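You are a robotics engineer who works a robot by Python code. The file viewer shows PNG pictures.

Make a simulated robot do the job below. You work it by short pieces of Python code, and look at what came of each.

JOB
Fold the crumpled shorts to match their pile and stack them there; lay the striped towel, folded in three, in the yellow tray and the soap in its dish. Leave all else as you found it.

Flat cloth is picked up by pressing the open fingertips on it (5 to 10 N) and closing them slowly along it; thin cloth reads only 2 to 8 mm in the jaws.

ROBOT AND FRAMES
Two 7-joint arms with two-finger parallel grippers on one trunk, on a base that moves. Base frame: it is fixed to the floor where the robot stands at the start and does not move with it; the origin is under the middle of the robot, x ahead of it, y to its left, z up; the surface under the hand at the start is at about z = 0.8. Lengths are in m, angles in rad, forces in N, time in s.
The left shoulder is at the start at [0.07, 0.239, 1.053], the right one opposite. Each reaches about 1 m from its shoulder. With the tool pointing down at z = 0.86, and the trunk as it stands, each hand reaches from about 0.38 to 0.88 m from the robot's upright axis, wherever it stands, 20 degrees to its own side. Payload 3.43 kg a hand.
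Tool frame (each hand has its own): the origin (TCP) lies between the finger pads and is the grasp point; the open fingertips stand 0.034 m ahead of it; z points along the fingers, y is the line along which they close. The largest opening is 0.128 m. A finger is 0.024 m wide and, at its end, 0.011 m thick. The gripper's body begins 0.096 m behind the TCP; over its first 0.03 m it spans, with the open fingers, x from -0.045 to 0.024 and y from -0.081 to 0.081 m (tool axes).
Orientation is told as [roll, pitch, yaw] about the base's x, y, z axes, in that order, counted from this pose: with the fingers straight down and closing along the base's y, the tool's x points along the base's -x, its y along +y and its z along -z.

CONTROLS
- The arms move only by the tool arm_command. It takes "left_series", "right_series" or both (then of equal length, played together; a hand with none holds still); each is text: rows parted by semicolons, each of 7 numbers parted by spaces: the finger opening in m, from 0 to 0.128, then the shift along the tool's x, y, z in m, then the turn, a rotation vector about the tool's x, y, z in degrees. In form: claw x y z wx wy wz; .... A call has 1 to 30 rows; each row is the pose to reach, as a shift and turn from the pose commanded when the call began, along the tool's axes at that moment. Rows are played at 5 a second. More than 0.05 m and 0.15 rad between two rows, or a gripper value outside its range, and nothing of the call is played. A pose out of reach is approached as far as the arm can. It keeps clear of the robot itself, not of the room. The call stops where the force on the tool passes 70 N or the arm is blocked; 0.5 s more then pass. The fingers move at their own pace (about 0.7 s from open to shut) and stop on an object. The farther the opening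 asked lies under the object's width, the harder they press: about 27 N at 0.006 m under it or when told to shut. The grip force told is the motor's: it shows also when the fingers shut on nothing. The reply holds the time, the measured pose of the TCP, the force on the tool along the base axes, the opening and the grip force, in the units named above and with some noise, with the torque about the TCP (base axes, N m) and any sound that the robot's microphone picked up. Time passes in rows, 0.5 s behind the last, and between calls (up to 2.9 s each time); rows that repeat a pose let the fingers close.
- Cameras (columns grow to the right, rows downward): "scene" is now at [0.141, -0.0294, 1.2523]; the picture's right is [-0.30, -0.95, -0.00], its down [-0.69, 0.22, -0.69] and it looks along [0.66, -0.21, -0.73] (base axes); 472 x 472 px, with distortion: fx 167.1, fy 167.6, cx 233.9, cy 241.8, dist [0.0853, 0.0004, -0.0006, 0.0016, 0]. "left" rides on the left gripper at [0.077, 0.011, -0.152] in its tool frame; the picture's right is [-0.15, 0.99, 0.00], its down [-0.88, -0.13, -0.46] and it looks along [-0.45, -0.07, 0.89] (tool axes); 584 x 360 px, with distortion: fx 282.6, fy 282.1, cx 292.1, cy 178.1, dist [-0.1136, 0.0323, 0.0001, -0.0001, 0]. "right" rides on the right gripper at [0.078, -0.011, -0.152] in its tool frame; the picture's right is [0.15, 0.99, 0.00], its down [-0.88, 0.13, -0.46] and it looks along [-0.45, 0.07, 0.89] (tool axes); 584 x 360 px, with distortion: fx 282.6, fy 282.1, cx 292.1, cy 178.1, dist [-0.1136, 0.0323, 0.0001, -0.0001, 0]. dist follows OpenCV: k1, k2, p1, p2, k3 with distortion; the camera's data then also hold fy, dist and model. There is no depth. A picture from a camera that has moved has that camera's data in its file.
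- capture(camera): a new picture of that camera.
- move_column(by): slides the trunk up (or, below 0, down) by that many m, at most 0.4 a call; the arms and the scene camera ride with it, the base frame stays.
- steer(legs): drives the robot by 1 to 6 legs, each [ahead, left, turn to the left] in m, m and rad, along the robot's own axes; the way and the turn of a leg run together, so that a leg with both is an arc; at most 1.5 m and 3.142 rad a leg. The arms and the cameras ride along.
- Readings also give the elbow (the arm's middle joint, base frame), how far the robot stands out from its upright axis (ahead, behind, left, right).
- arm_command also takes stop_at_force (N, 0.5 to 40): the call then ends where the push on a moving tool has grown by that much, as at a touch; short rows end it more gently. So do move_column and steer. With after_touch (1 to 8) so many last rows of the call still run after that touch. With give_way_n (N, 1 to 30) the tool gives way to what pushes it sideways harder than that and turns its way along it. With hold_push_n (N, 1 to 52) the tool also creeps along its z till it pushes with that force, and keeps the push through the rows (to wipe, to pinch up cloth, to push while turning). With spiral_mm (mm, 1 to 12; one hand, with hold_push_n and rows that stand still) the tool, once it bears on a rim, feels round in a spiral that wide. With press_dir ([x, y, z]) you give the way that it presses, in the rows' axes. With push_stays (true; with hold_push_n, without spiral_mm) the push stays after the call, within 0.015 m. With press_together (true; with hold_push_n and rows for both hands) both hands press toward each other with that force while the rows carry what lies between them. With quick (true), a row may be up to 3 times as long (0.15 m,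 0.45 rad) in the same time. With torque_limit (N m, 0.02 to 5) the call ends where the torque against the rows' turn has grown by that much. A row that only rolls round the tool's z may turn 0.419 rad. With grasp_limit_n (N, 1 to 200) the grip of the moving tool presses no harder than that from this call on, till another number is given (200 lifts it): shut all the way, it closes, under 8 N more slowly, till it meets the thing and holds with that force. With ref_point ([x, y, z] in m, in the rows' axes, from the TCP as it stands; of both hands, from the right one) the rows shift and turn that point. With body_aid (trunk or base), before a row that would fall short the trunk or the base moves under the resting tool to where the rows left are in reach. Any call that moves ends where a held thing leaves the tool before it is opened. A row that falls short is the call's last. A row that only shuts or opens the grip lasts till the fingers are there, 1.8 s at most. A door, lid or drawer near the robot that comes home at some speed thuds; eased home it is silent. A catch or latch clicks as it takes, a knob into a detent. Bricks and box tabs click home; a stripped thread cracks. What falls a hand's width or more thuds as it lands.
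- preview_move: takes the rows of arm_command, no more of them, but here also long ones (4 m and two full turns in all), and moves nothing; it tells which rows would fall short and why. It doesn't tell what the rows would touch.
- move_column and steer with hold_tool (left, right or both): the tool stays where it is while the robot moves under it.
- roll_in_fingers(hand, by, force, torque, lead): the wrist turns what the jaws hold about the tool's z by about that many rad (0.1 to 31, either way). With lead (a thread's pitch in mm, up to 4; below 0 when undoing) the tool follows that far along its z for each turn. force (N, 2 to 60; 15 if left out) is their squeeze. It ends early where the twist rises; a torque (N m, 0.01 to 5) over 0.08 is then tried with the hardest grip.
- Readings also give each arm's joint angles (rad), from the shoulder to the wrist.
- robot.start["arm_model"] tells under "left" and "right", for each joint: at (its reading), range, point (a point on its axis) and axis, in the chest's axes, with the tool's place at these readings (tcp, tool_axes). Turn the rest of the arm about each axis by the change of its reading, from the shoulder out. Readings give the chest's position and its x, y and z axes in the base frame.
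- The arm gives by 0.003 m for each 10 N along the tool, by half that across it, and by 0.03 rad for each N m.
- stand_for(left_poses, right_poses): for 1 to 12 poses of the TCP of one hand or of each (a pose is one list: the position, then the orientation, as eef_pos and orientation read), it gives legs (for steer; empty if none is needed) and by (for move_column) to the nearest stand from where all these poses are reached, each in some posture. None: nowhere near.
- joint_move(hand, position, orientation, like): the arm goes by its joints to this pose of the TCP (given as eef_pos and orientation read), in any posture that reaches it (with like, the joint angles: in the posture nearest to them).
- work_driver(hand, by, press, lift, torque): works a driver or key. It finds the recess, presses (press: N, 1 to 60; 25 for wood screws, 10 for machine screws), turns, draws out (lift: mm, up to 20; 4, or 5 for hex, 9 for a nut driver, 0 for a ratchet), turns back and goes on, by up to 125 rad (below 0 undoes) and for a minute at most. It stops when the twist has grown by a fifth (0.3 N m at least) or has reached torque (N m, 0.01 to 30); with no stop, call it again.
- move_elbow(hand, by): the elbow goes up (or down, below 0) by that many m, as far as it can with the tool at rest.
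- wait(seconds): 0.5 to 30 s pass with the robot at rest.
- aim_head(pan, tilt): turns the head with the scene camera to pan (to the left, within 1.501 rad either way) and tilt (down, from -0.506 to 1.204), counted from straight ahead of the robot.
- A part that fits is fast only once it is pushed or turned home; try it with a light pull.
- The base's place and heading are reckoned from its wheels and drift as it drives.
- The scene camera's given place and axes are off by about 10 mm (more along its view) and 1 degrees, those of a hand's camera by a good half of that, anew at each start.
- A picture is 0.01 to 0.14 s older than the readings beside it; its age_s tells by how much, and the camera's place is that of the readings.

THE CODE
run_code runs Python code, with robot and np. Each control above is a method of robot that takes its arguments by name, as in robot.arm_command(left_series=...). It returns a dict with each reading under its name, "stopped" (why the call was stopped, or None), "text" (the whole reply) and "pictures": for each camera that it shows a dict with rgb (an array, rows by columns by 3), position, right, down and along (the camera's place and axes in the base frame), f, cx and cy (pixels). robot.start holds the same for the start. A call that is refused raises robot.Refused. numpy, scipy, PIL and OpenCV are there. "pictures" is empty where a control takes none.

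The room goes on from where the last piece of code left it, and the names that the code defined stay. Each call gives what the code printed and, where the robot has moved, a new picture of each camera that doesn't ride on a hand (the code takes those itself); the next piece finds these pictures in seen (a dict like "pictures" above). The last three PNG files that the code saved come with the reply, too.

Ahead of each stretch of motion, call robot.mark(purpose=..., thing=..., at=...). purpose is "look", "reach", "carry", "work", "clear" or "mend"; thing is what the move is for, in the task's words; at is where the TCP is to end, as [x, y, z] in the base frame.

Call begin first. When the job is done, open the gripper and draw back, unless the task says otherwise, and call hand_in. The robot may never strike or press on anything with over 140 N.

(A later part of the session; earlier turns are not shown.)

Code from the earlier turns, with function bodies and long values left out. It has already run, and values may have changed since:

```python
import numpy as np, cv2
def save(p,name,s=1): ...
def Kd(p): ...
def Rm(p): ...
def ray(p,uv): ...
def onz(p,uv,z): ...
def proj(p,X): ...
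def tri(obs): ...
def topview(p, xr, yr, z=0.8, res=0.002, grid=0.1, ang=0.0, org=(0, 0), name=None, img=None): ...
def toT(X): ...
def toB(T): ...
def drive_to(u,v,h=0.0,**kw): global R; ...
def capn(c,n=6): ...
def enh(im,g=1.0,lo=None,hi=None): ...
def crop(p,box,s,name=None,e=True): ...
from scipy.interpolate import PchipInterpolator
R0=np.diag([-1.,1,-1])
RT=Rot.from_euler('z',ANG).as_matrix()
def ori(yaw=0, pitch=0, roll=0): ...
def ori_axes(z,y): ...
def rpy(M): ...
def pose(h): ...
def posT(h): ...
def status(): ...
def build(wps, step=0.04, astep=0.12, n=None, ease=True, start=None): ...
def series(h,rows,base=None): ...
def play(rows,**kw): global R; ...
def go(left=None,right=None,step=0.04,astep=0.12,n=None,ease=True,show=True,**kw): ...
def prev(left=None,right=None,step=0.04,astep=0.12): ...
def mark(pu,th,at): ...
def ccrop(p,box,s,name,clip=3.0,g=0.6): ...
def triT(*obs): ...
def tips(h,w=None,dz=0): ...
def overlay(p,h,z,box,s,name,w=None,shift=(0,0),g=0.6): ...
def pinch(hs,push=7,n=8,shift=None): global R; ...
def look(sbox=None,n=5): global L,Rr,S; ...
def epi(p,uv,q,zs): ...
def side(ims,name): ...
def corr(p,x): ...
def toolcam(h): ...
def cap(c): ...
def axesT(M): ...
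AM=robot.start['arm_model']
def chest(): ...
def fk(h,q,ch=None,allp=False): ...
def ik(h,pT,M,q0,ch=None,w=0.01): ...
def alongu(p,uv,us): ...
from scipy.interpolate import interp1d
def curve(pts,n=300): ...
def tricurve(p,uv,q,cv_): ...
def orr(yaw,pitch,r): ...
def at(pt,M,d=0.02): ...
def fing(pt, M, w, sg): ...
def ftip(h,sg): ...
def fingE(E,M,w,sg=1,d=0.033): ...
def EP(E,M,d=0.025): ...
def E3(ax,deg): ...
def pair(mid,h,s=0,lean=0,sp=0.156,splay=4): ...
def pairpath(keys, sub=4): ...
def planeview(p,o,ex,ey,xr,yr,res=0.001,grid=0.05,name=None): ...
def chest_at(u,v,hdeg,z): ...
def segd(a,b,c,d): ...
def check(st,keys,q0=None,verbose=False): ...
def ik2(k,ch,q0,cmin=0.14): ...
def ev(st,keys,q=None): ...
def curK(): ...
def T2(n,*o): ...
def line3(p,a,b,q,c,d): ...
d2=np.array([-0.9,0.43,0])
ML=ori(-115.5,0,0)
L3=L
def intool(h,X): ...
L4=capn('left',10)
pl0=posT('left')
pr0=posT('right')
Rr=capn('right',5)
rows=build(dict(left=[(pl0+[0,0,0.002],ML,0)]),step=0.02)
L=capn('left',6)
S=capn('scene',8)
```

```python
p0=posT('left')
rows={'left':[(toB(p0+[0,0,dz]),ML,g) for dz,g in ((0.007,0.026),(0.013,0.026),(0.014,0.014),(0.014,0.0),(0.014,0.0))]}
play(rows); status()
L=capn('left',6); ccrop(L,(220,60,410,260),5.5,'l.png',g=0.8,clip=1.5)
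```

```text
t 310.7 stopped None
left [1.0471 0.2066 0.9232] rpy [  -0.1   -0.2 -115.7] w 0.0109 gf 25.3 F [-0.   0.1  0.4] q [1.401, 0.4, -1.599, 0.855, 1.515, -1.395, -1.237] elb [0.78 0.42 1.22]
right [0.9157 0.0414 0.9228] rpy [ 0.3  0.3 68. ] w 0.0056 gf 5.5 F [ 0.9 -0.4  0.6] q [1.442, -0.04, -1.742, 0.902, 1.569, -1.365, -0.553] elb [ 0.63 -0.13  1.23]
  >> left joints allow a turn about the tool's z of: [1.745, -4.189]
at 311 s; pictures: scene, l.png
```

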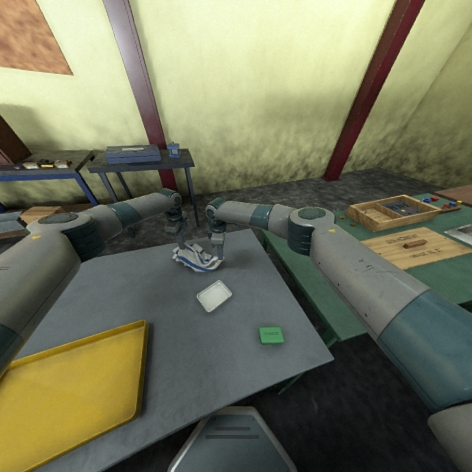

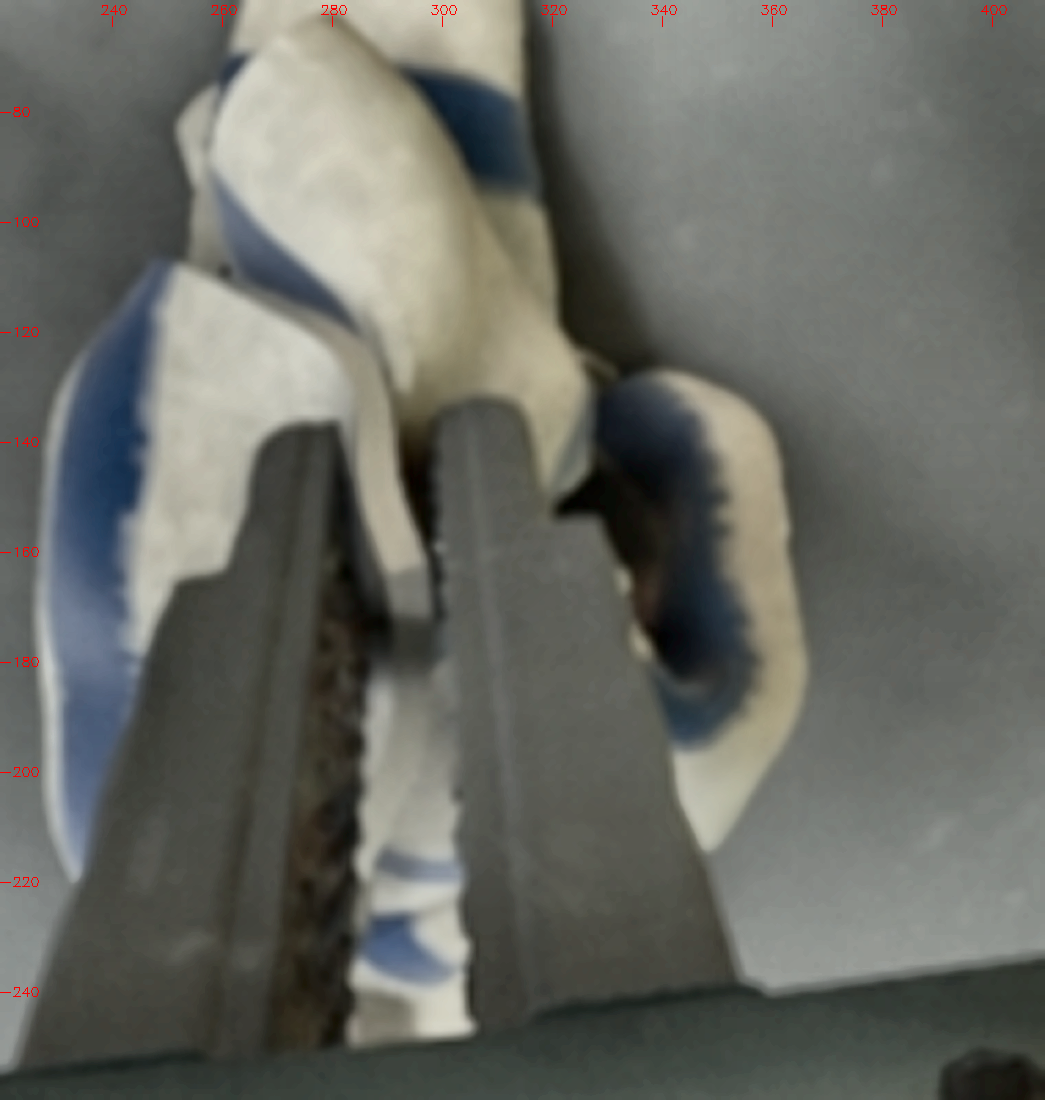

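```python
p0=posT('left')
rows={'left':[(toB(p0-d2*s+[0,0,dz]),ML,g) for s,dz,g in ((0.005,-0.002,0.026),(0.011,-0.004,0.046),(0.011,-0.004,0.046))]}
play(rows); status()
L=capn('left',6); S=capn('scene',8); ccrop(L,(220,60,410,260),5.5,'l.png',g=0.8,clip=1.5); ccrop(S,(155,205,255,295),11,'s.png',g=0.9,clip=1.0)
```

```text
t 311.6 stopped None
left [1.0571 0.2023 0.9198] rpy [   0.     0.2 -115.3] w 0.0458 gf 0.1 F [-0.4 -0.2  0.3] q [1.396, 0.36, -1.593, 0.77, 1.511, -1.391, -1.274] elb [0.78 0.4  1.22]
right [0.9157 0.0413 0.9227] rpy [ 0.3  0.3 68. ] w 0.0056 gf 5.2 F [1.  0.1 0.8] q [1.442, -0.04, -1.742, 0.902, 1.569, -1.365, -0.552] elb [ 0.63 -0.13  1.23]
  >> left joints allow a turn about the tool's z of: [1.571, -4.189]
at 312 s; pictures: scene, l.png, s.png
```

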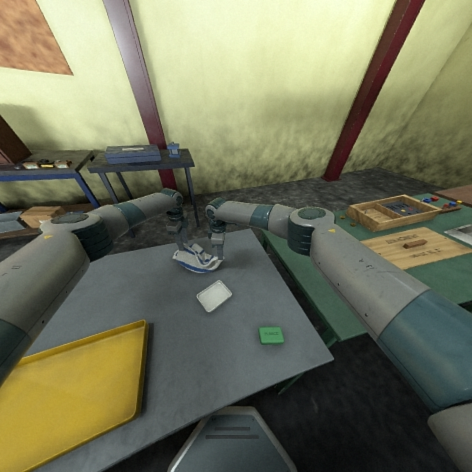

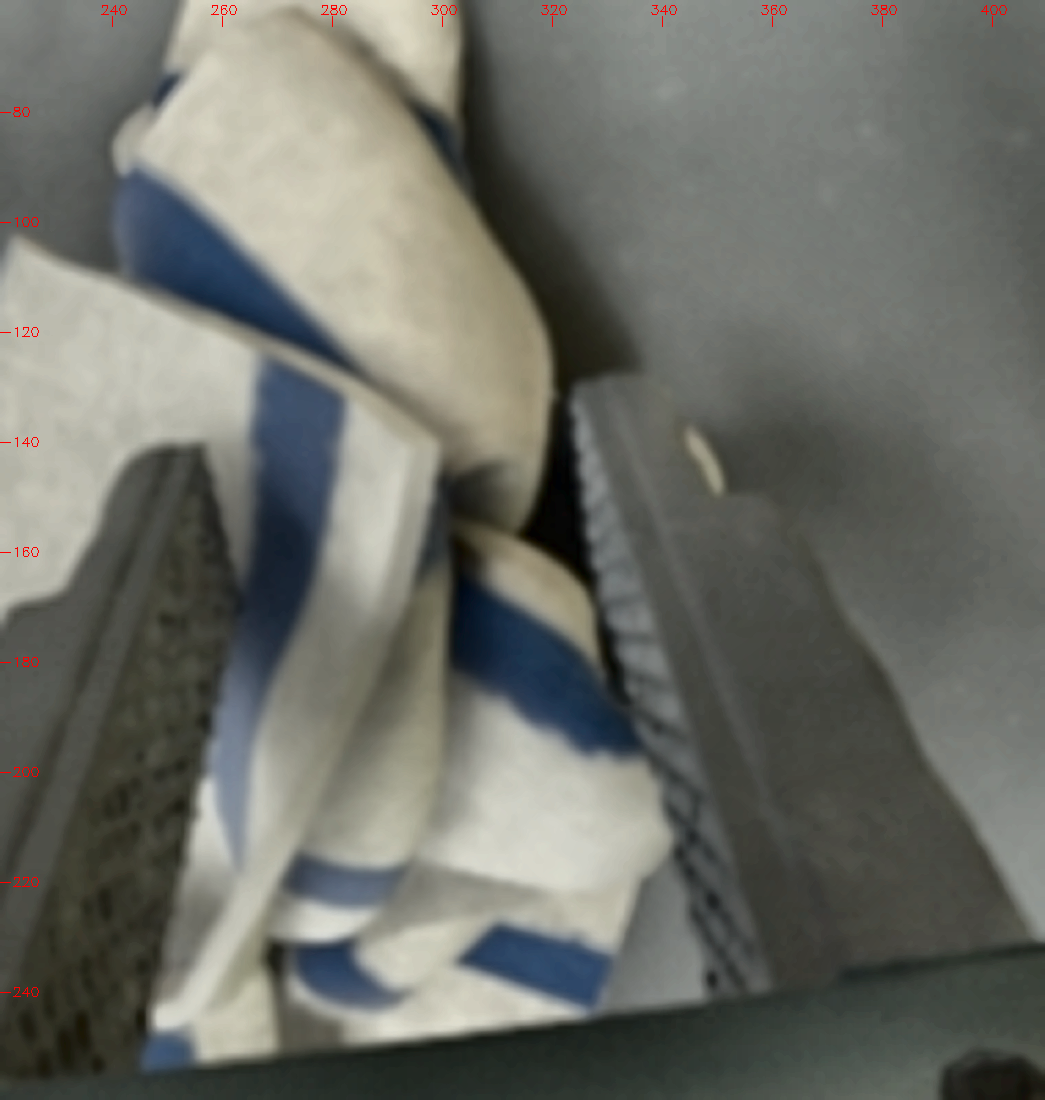

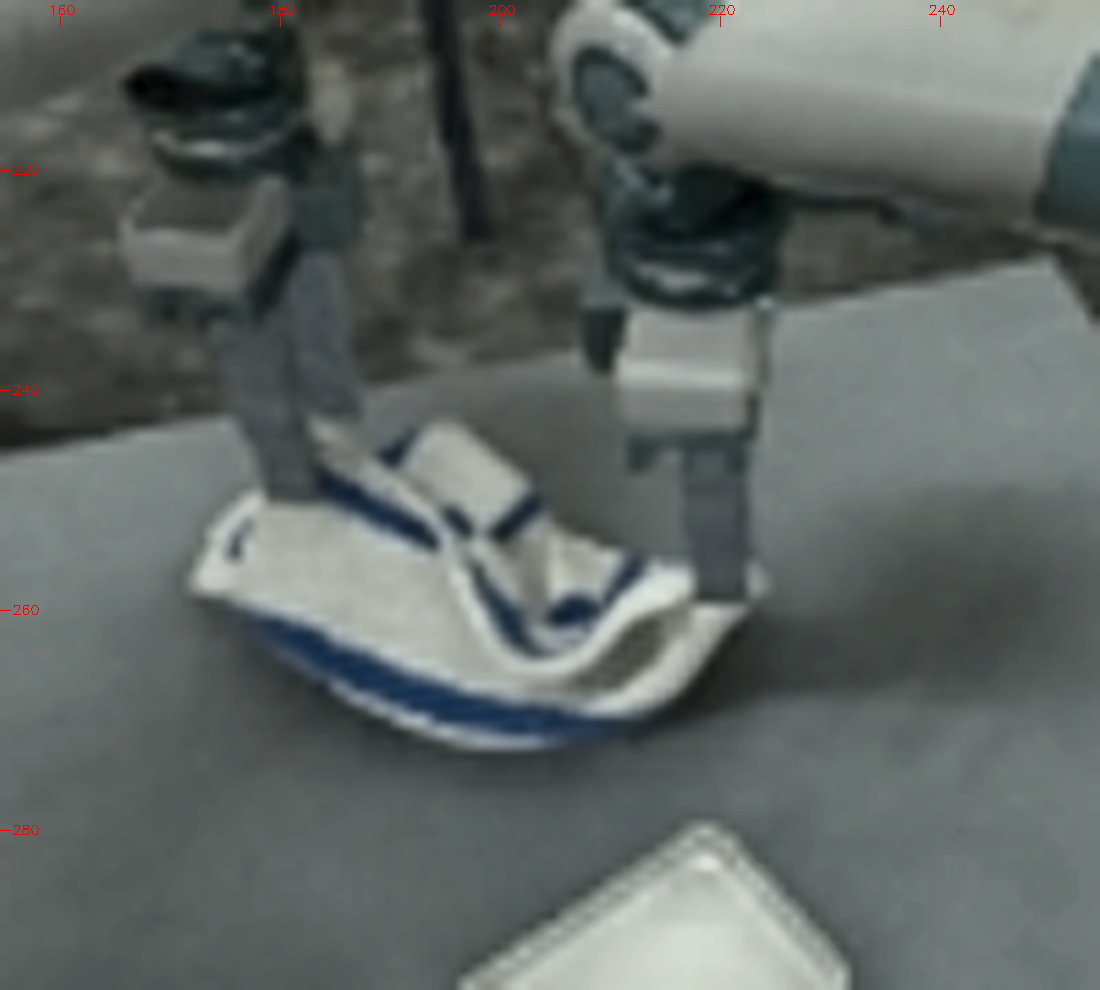

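```python
def toolray(p,h,uv,x):
    P_,M=pose(h); o=M.T@(p['position']-P_); d=M.T@ray(p,np.array([uv],float))[0]; return (o+d*(x-o[0])/d[0]).round(4)
for x in (0.012,0.016,0.02,0.024):
    A=np.array([toolray(L,'left',uv,x) for uv in ((299,140),(282.5,132.5),(267,124),(223,103))])
    print(x,A.tolist(),np.linalg.norm(np.diff(A,axis=0),axis=1).round(4))
P_,M=pose('left')
for pt in ((0.012,-0.023,0.034),(-0.012,-0.023,0.034),(-0.012,0.023,0.034),(-0.012,0,0.034),(-0.012,0,0.02),(-0.012,0,0.01),(-0.02,0,0.02)):
    print(pt,proj(S,np.array([P_+M@np.array(pt)])).round(1),proj(L,np.array([P_+M@np.array(pt)])).round(1))
S=capn('scene',20); ccrop(S,(168,232,208,262),28,'s.png',g=1.0,clip=1.0)
```

```text
0.012 [[0.012, 0.0056, 0.0219], [0.012, -0.0057, 0.0422], [0.012, -0.0192, 0.0698], [0.012, -0.0834, 0.1914]] [0.0232 0.0307 0.1375]
0.016 [[0.016, 0.0059, 0.0108], [0.016, -0.0047, 0.0298], [0.016, -0.0173, 0.0557], [0.016, -0.0774, 0.1694]] [0.0218 0.0288 0.1286]
0.02 [[0.02, 0.0062, -0.0003], [0.02, -0.0037, 0.0174], [0.02, -0.0153, 0.0415], [0.02, -0.0713, 0.1474]] [0.0203 0.0267 0.1198]
0.024 [[0.024, 0.0065, -0.0114], [0.024, -0.0026, 0.005], [0.024, -0.0134, 0.0273], [0.024, -0.0653, 0.1253]] [0.0188 0.0248 0.1109]
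(0.012, -0.023, 0.034) [[182.1 244.9]] [[257.4 139.9]]
(-0.012, -0.023, 0.034) [[186.6 245.3]] [[264.1 170.8]]
(-0.012, 0.023, 0.034) [[189.4 239.4]] [[327.3 162.2]]
(-0.012, 0, 0.034) [[188.  242.3]] [[295.5 166.5]]
(-0.012, 0, 0.02) [[187.6 240.4]] [[295.7 175.4]]
(-0.012, 0, 0.01) [[187.2 238.9]] [[295.9 182.4]]
(-0.02, 0, 0.02) [[189.  240.5]] [[297.4 185.6]]
at 312 s; pictures: s.png
```

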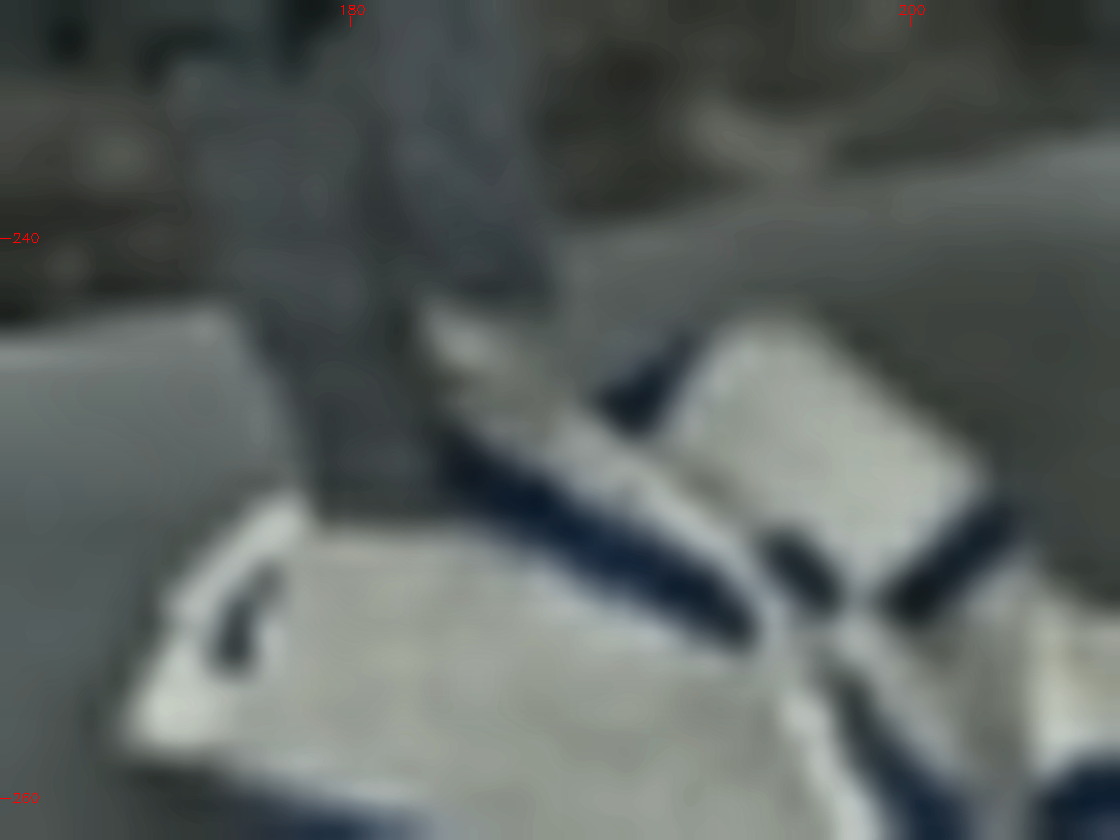

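```python
p0=posT('left'); xl=axesT(ML)[:,0]
rows={'left':[(toB(p0+d2*s+xl*0.003+[0,0,dz]),ML,g) for s,dz,g in ((-0.001,0.006,0.046),(0.0,0.010,0.04),(0.004,0.010,0.026),(0.007,0.010,0.013),(0.008,0.010,0.0),(0.008,0.010,0.0))]}
play(rows); status()
L=capn('left',6); ccrop(L,(220,60,410,260),5.5,'l.png',g=0.8,clip=1.5)
```

```text
t 318.5 stopped None
left [1.0513 0.2081 0.9299] rpy [  -0.1    0.  -115.7] w 0.0032 gf 7.9 F [ 0.4 -0.4  0. ] q [1.422, 0.396, -1.627, 0.841, 1.541, -1.393, -1.248] elb [0.79 0.42 1.23]
right [0.9158 0.0415 0.9229] rpy [ 0.3  0.3 68. ] w 0.0056 gf 5.4 F [ 0.4 -0.5  0.1] q [1.456, -0.042, -1.77, 0.902, 1.599, -1.351, -0.552] elb [ 0.63 -0.13  1.24]
  >> left joints allow a turn about the tool's z of: [1.745, -4.189]
at 319 s; pictures: scene, l.png
```

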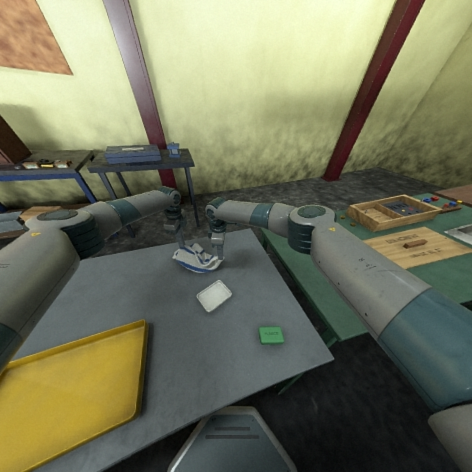

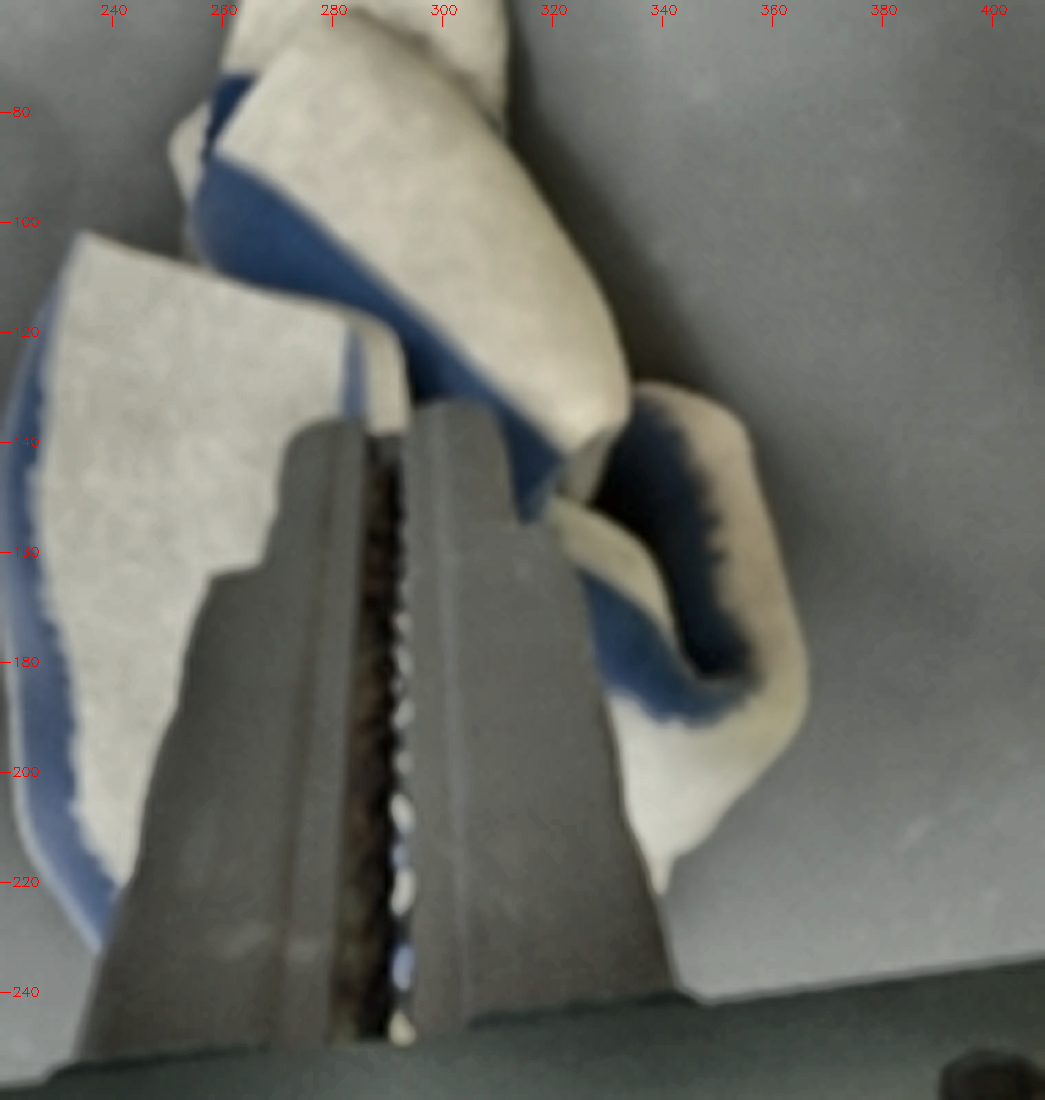

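```python
mark('work','striped towel',[0.95,0.135,1.2])
WL=[((1.03,0.225,1.03),ori(-112,0),0),((0.995,0.255,1.20),ori(-108,0),0)]
WR=[((0.92,0.035,1.03),ori(70,0),0),((0.918,0.02,1.20),ori(72,0),0)]
prev(left=WL,right=WR)
go(left=WL,right=WR,step=0.025)
L=capn('left',3); Rr=capn('right',3); S=capn('scene',4); save(L,'l.png',2); save(Rr,'r.png',2); ccrop(S,(130,140,290,310),6.5,'s.png',g=0.9,clip=1.0)
```

```text
rows 8 every row is in reach
t 321.7 stopped None
left [0.9938 0.2556 1.1996] rpy [   0.3   -0.3 -108.2] w 0.0032 gf 8.5 F [-0.2 -0.3 -0.4] q [1.775, 0.613, -1.527, 1.246, 1.676, -1.765, -0.922] elb [0.77 0.51 1.37]
right [0.9179 0.0199 1.1998] rpy [ 0.2 -0.1 72.1] w 0.0056 gf 5.3 F [ 1.1 -1.   0.2] q [1.803, -0.003, -1.588, 0.894, 1.763, -1.698, -0.668] elb [ 0.62 -0.14  1.39]
  >> left joints allow a turn about the tool's z of: [1.92, -4.014]
  >> right joints allow a turn about the tool's z of: [3.84, -2.269]
at 323 s; pictures: scene, l.png, r.png, s.png
```

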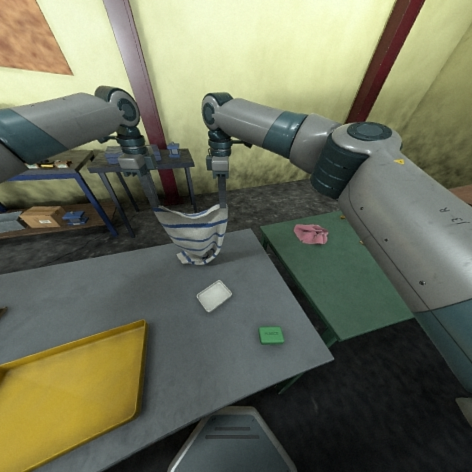

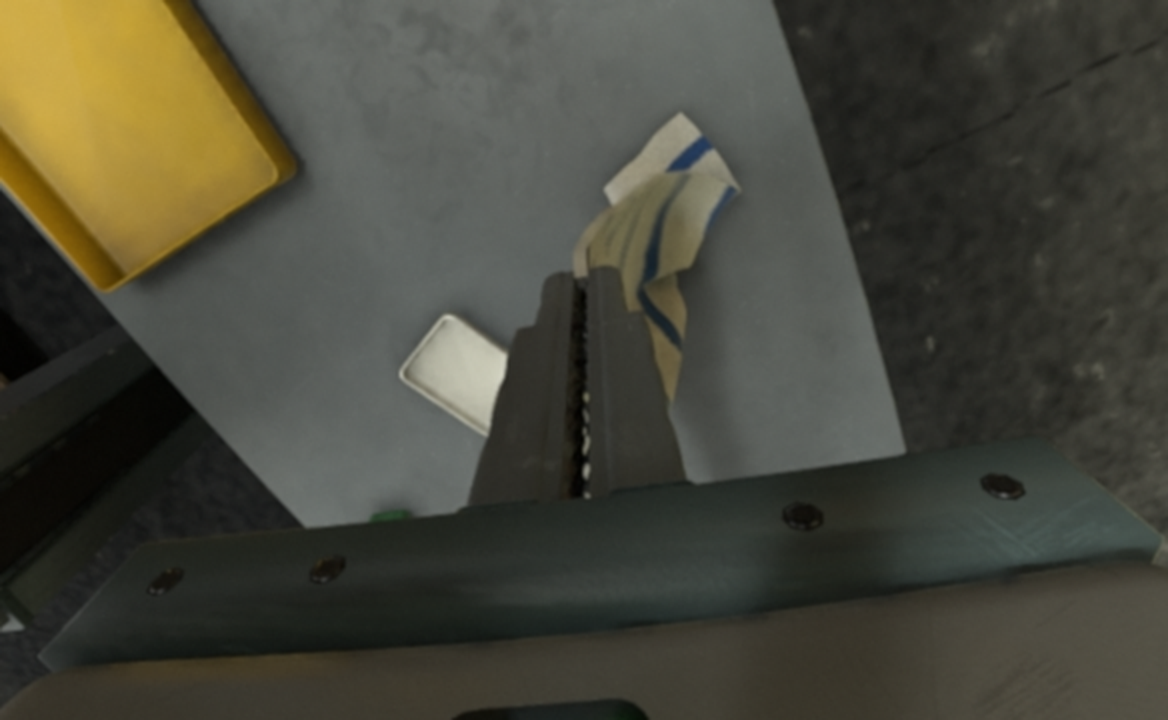

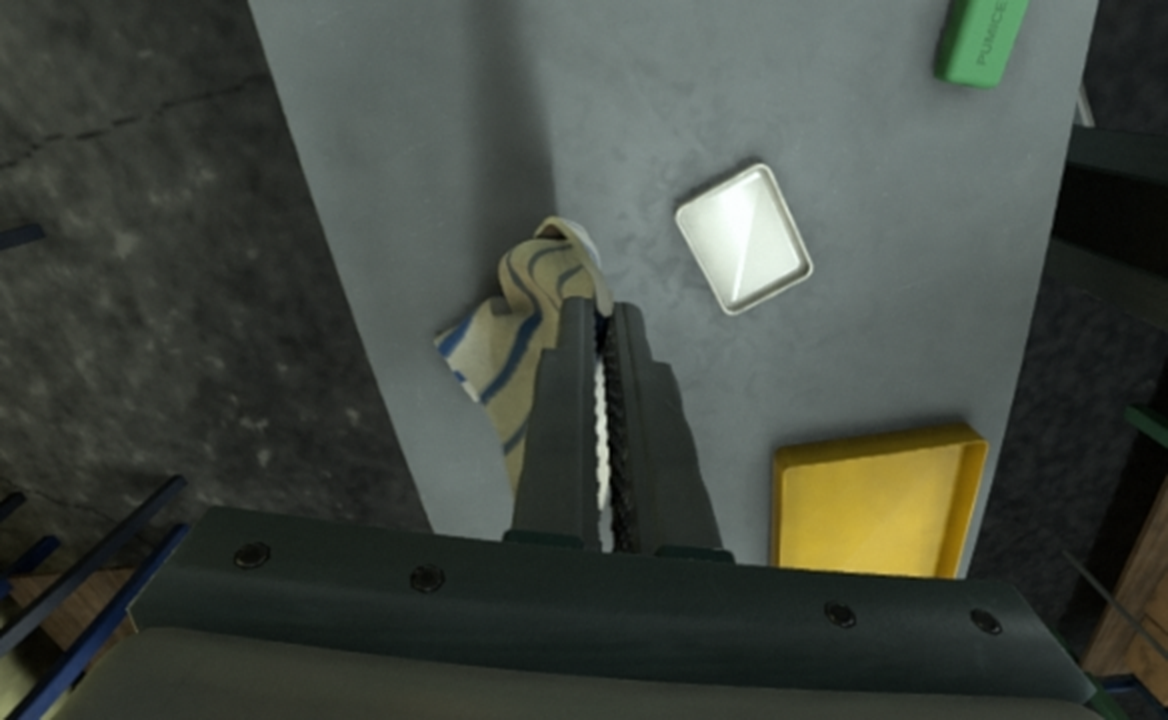

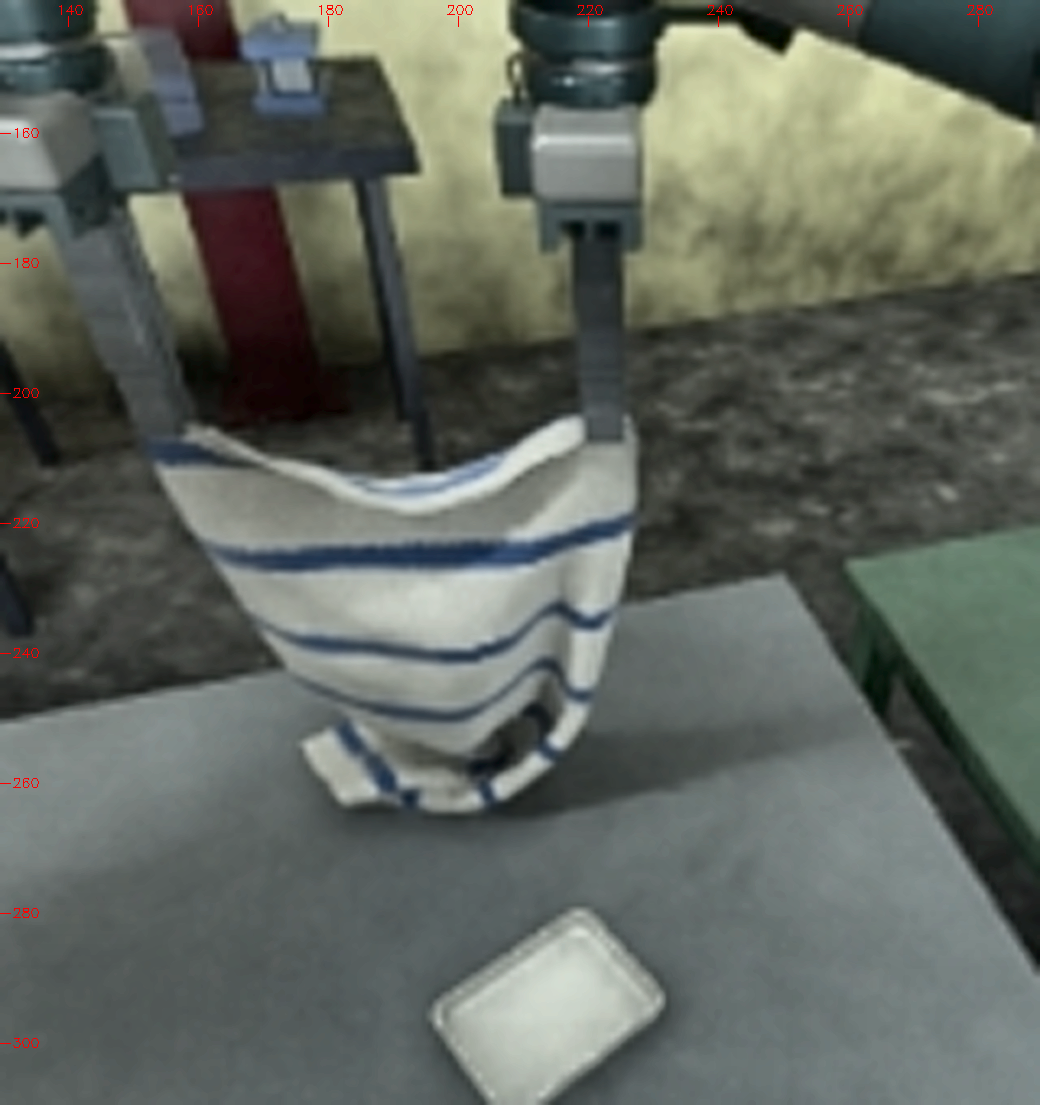

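```python
def tpair(mid,h,sp,pitch=0,inw=0):
    # mid: point between the fingertip pads (0.028 ahead of the TCPs); h: heading of the robot-side normal; pitch<0: fingers ahead; inw: fingers toward each other
    G=E3('z',h)@E3('y',pitch); d=G[:,1]; mid=np.array(mid,float)
    ML=RT@G@E3('x',-inw)@E3('z',-90)@R0; MR=RT@G@E3('x',inw)@E3('z',90)@R0
    return (at(mid+d*sp/2,ML,0.028),ML,0),(at(mid-d*sp/2,MR,0.028),MR,0)
def tpath(keys,sub=4):
    K=np.array(keys,float); t=np.arange(len(K)); f=PchipInterpolator(t,K) if len(K)>2 else interp1d(t,K,axis=0)
    WL=[];WR=[]
    for x in np.linspace(0,len(K)-1,(len(K)-1)*sub+1)[1:]:
        k=f(x); a,b=tpair(k[:3],*k[3:]); WL.append(a); WR.append(b)
    return dict(left=WL,right=WR)
def curT():
    a=posT('left')+axesT(pose('left')[1])[:,2]*0.028; b=posT('right')+axesT(pose('right')[1])[:,2]*0.028; d=a-b
    z=(axesT(pose('left')[1])[:,2]+axesT(pose('right')[1])[:,2])/2; h=np.arctan2(-d[0],d[1])
    pitch=-np.degrees(np.arctan2(z[0]*np.cos(h)+z[1]*np.sin(h),-z[2]))
    inw=np.degrees(np.arcsin(np.dot(axesT(pose('right')[1])[:,2]-axesT(pose('left')[1])[:,2],d/np.linalg.norm(d))/2))
    return [*((a+b)/2),np.degrees(h),np.linalg.norm(d),pitch,inw]
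K0=curT(); print(np.round(K0,3))
a,b=tpair(K0[:3],*K0[3:]); print(a[0],b[0],np.abs(a[1]-pose('left')[1]).max(),np.abs(b[1]-pose('right')[1]).max())
print(axesT(tpair(K0[:3],0,0.25,-20,10)[0][1])[:,2])
P=tpath([K0,[0.945,0.15,1.25,-18,0.268,-14,6]],sub=2)
prev(**P)
```

```text
[  0.956   0.138   1.172 -17.899   0.247  -0.057   0.201]
[0.9939 0.2555 1.1997] [0.9178 0.0199 1.1997] 0.00411225463582221 0.004197763495490699
[ 0.3368 -0.1736 -0.9254]
rows 4 every row is in reach
at 323 s; pictures: scene
```

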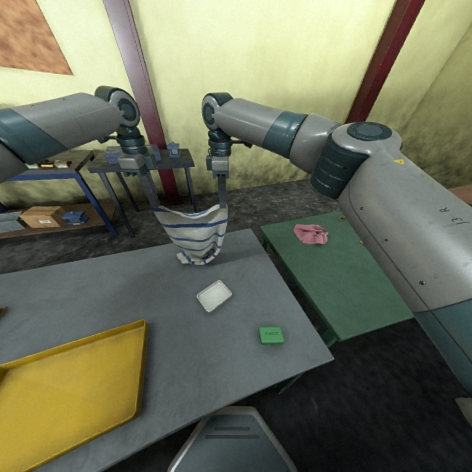

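```python
go(**P,step=0.02)
R=robot.move_column(by=0.16); status(); print(np.round(curT(),3))
L=capn('left',1); Rr=capn('right',1); S=capn('scene',1); save(L,'l.png',2); save(Rr,'r.png',2); ccrop(S,(120,130,290,310),6,'s.png',g=0.9,clip=1.0)
```

```text
t 324.9 stopped None
left [0.981  0.2817 1.2767] rpy [  13.7   -5.5 -109. ] w 0.0032 gf 8.5 F [-0.7 -0.6  0.3] q [1.864, 0.777, -1.45, 1.468, 1.663, -1.665, -0.855] elb [0.74 0.58 1.39]
right [0.8961 0.0225 1.2773] rpy [-14.   -5.9  73.3] w 0.0056 gf 4.8 F [-0.7  0.2  0.7] q [1.918, 0.166, -1.543, 1.272, 1.7, -1.545, -0.461] elb [ 0.58 -0.2   1.44]
  >> left joints allow a turn about the tool's z of: [2.094, -3.84]
  >> right joints allow a turn about the tool's z of: [3.491, -2.443]
t 327.6 stopped None
left [0.982  0.2815 1.4362] rpy [  13.7   -5.5 -109. ] w 0.0032 gf 8.1 F [-0.8 -0.5  0.5] q [1.874, 0.778, -1.47, 1.468, 1.672, -1.656, -0.857] elb [0.74 0.58 1.55]
right [0.8964 0.0226 1.4361] rpy [-14.3  -5.8  73.3] w 0.0056 gf 5.0 F [ 0.1  0.2 -0.7] q [1.923, 0.168, -1.552, 1.281, 1.702, -1.538, -0.456] elb [ 0.58 -0.2   1.6 ]
[  0.946   0.15    1.409 -18.255   0.267 -13.963   5.758]
at 328 s; pictures: scene, l.png, r.png, s.png
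```

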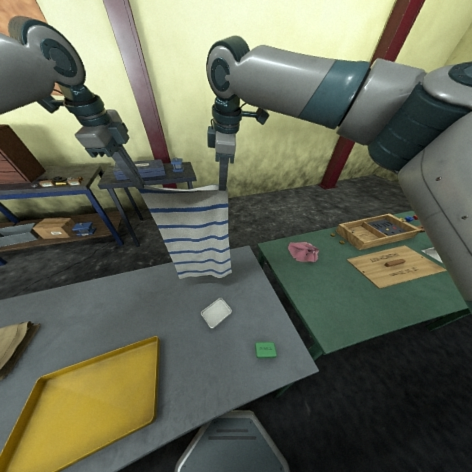

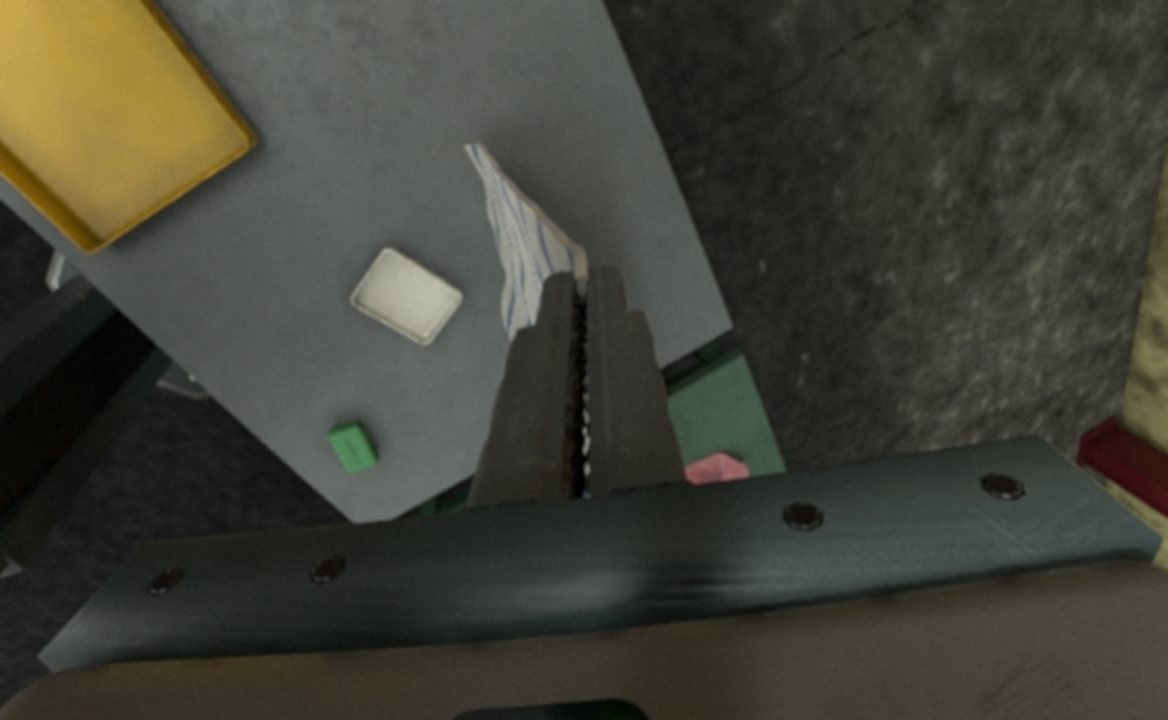

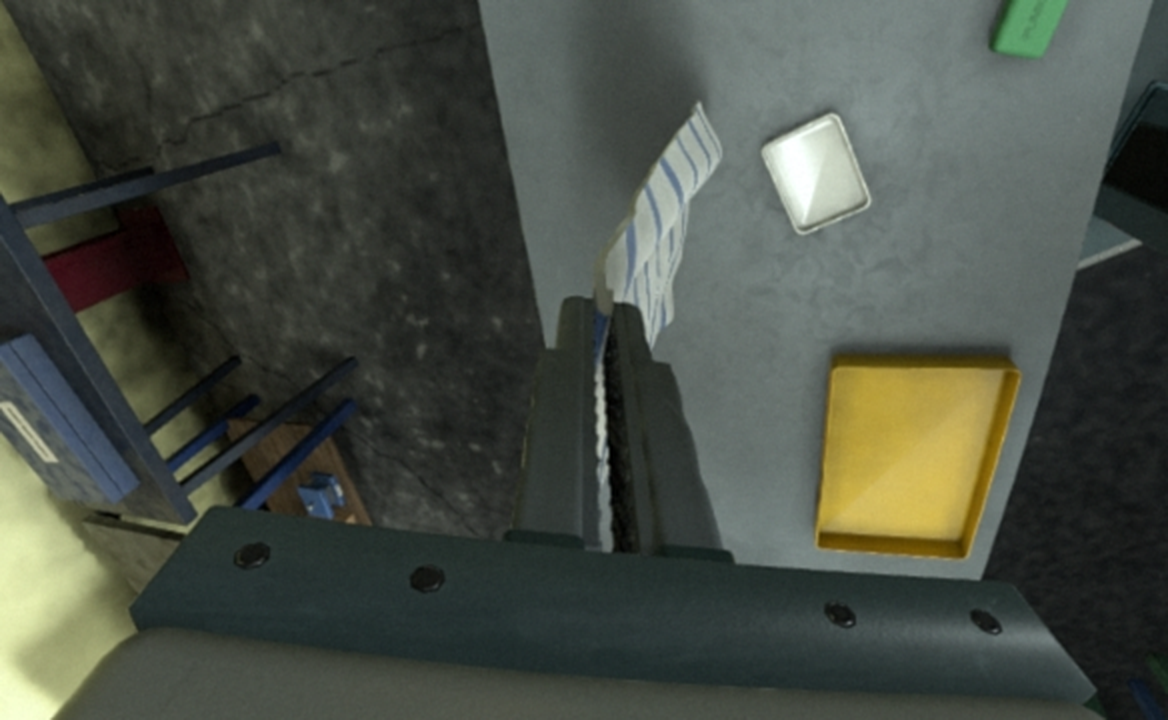

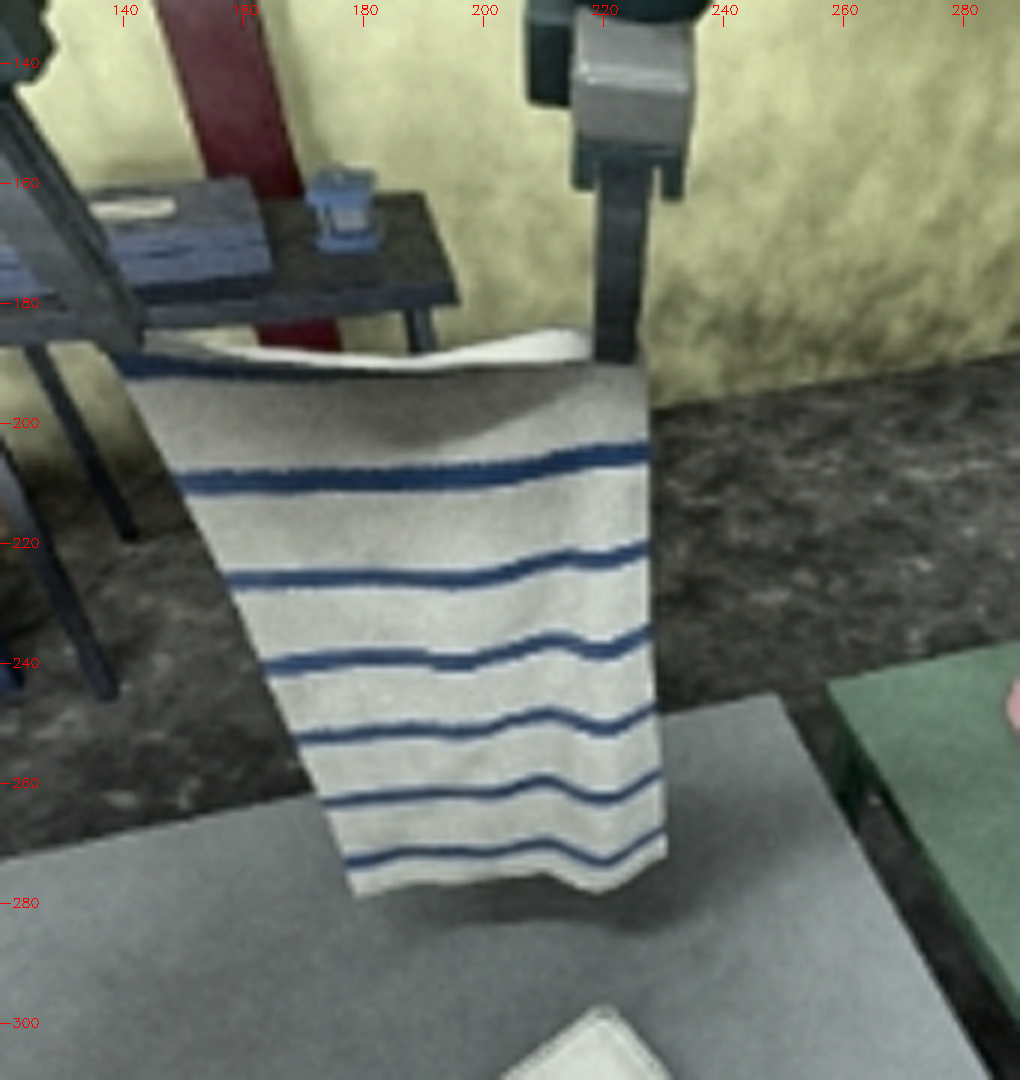

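```python
T2('BL',(L,(465/2,146/2)),(S,(179,278.5)))
T2('BL',(L,(465/2,146/2)),(Rr,(672/2,320/2)))
T2('BR',(Rr,(699/2,102/2)),(S,(230.5,272)))
# stripes along both side edges, on the vertical plane through the hands
K=curT(); n=toB(np.array([np.cos(np.radians(K[3])),np.sin(np.radians(K[3])),0])); p0=toB(np.array(K[:3]))
def onplane(p,uv):
    d=ray(p,np.array(uv,float)); t=((p0-p['position'])@n)/(d@n); return toT(p['position']+d*t[:,None])
print(onplane(S,[(137,187),(140,190.5),(149.5,210),(157.5,226.5),(164,241),(169.5,252.5),(173.5,263),(177,273.5),(179,278.5)]).round(3))
print(onplane(S,[(226,188),(227.5,205),(227.5,221),(228,235),(228.5,248),(229.5,258.5),(230,268.5),(230.5,272)]).round(3))
for h in ('left','right'): print(h,ftip(h,1),ftip(h,-1),proj(S,toB(np.array([ftip(h,1),ftip(h,-1)]))))
print('tray',toT(onz(Rr,np.array([[833,362],[1020,368],[968,558],[816,547]])/2,0.848)).round(3))
print('tray L',toT(onz(L,np.array([[258,142],[92,255]])/2,0.848)).round(3))
```

```text
BL [0.9564 0.2642 0.8989] [0.0148 0.0148]
BL [0.9635 0.2548 0.925 ] [0.0007 0.0007]
BR [0.9125 0.0003 0.8836] [0.0018 0.0018]
[[0.996 0.304 1.388]
 [0.995 0.299 1.375]
 [0.994 0.295 1.298]
 [0.992 0.291 1.219]
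 [0.991 0.288 1.136]
 [0.99  0.284 1.061]
 [0.99  0.284 0.982]
 [0.991 0.286 0.893]
 [0.99  0.285 0.846]]
[[0.901 0.016 1.39 ]
 [0.9   0.012 1.323]
 [0.901 0.014 1.249]
 [0.901 0.014 1.173]
 [0.9   0.013 1.092]
 [0.899 0.01  1.017]
 [0.899 0.009 0.936]
 [0.898 0.006 0.905]]
left [0.9952 0.2738 1.405 ] [0.982  0.278  1.4016] [[144.8431 181.1844]
 [143.7141 183.9564]]
right [0.8977 0.0258 1.4013] [0.913  0.0208 1.4054] [[223.2762 185.5907]
 [223.4279 182.3319]]
tray [[0.756 0.366 0.848]
 [0.512 0.38  0.848]
 [0.519 0.75  0.848]
 [0.765 0.742 0.848]]
tray L [[0.758 0.366 0.848]
 [0.507 0.365 0.848]]
at 328 s; pictures: none, as the robot has not moved
```

```python
qn={h:np.array(R[h+'_joint angles']) for h in ('left','right')}
def evT(st,keys):
    ch=chest_at(*st); q=dict(qn); s=''
    for k in keys:
        a,b=tpair(k[:3],*k[3:]); s+=' |'
        for h,w in (('left',a),('right',b)):
            q[h],e1,e2=ik(h,w[0],w[1],q[h],ch); s+=' %.3f(%.1f,%.1f,%.1f)'%(e1+e2/10,q[h][1],q[h][3],q[h][5])
    print(st,s)
Ks=[[0.93,0.557,1.33,0,0.275,-14,6],[0.76,0.557,1.25,0,0.275,-8,6],[0.62,0.557,1.11,0,0.275,0,6],[0.54,0.557,0.98,0,0.275,5,6],[0.70,0.557,0.84,0,0.275,30,6],[0.86,0.557,0.81,0,0.275,0,0],[0.56,0.557,0.85,0,0.275,-30,0]]
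for st in [(0.14,0.557,0,1.37),(0.14,0.47,0,1.37),(0.14,0.40,0,1.37),(0.17,0.5,0,1.37)]: evT(st,Ks)
print(AM['left']['range'])
```

```text
(0.14, 0.557, 0, 1.37)  | 0.000(0.4,1.1,-1.6) 0.000(0.4,1.1,-1.6) | 0.000(0.6,1.8,-1.6) 0.000(0.6,1.8,-1.5) | 0.000(0.7,2.2,-1.4) 0.000(0.7,2.2,-1.4) | 0.000(0.7,2.3,-1.3) 0.000(0.7,2.3,-1.3) | 0.000(0.4,1.1,-1.5) 0.000(0.3,1.0,-1.5) | 0.000(0.2,0.9,-1.2) 0.000(0.2,0.9,-1.2) | 0.000(0.7,2.3,-1.6) 0.000(0.6,2.3,-1.6)
(0.14, 0.47, 0, 1.37)  | 0.000(0.5,1.1,-1.6) 0.000(0.2,1.0,-1.6) | 0.000(0.8,1.8,-1.6) 0.000(0.4,1.7,-1.5) | 0.000(0.9,2.2,-1.5) 0.000(0.5,2.1,-1.4) | 0.000(1.0,2.3,-1.3) 0.000(0.5,2.2,-1.3) | 0.000(0.5,1.1,-1.6) 0.000(0.2,1.0,-1.5) | 0.000(0.4,0.9,-1.2) 0.000(0.0,0.7,-1.2) | 0.000(0.9,2.4,-1.4) 0.000(0.4,2.2,-1.8)
(0.14, 0.4, 0, 1.37)  | 0.000(0.6,1.0,-1.6) 0.000(0.0,0.8,-1.5) | 0.000(0.9,1.8,-1.6) 0.000(0.3,1.6,-1.5) | 0.000(1.1,2.2,-1.5) 0.000(0.3,2.0,-1.4) | 0.000(1.1,2.3,-1.3) 0.000(0.3,2.1,-1.3) | 0.000(0.6,1.0,-1.6) 0.000(0.0,0.8,-1.5) | 0.000(0.5,0.9,-1.1) 0.000(-0.2,0.4,-1.2) | 0.000(1.1,2.3,-1.3) 0.000(0.2,2.1,-1.8)
(0.17, 0.5, 0, 1.37)  | 0.000(0.5,1.2,-1.6) 0.000(0.3,1.2,-1.6) | 0.000(0.8,1.9,-1.6) 0.000(0.5,1.8,-1.5) | 0.000(0.9,2.3,-1.4) 0.000(0.6,2.2,-1.4) | 0.000(0.9,2.4,-1.3) 0.000(0.5,2.3,-1.3) | 0.000(0.5,1.2,-1.5) 0.000(0.3,1.2,-1.5) | 0.000(0.4,1.1,-1.2) 0.000(0.2,1.0,-1.2) | 0.000(0.8,2.4,-1.6) 0.000(0.5,2.3,-1.8)
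[[-1.15192, 2.96706], [-0.40143, 2.56563], [-2.56563, 2.56563], [0.03491, 2.51327], [-2.86234, 2.86234], [-2.00713, 2.00713], [-3.00197, 3.00197]]
at 328 s; pictures: none, as the robot has not moved
```

```python
mark('carry','striped towel',[0.94,0.557,1.43])
drive_to(0.13,0.47,0.0)
K0=curT(); print(np.round(K0,3))
L=capn('left',3); Rr=capn('right',3); S=capn('scene',3); save(L,'l.png',2); save(Rr,'r.png',2); save(S,'s.png',2.5)
```

```text
base [0.1305 0.4689] 0.01100000000000001 None
[  0.838   0.646   1.41    0.823   0.267 -13.96    5.82 ]
at 332 s; pictures: scene, l.png, r.png, s.png
```

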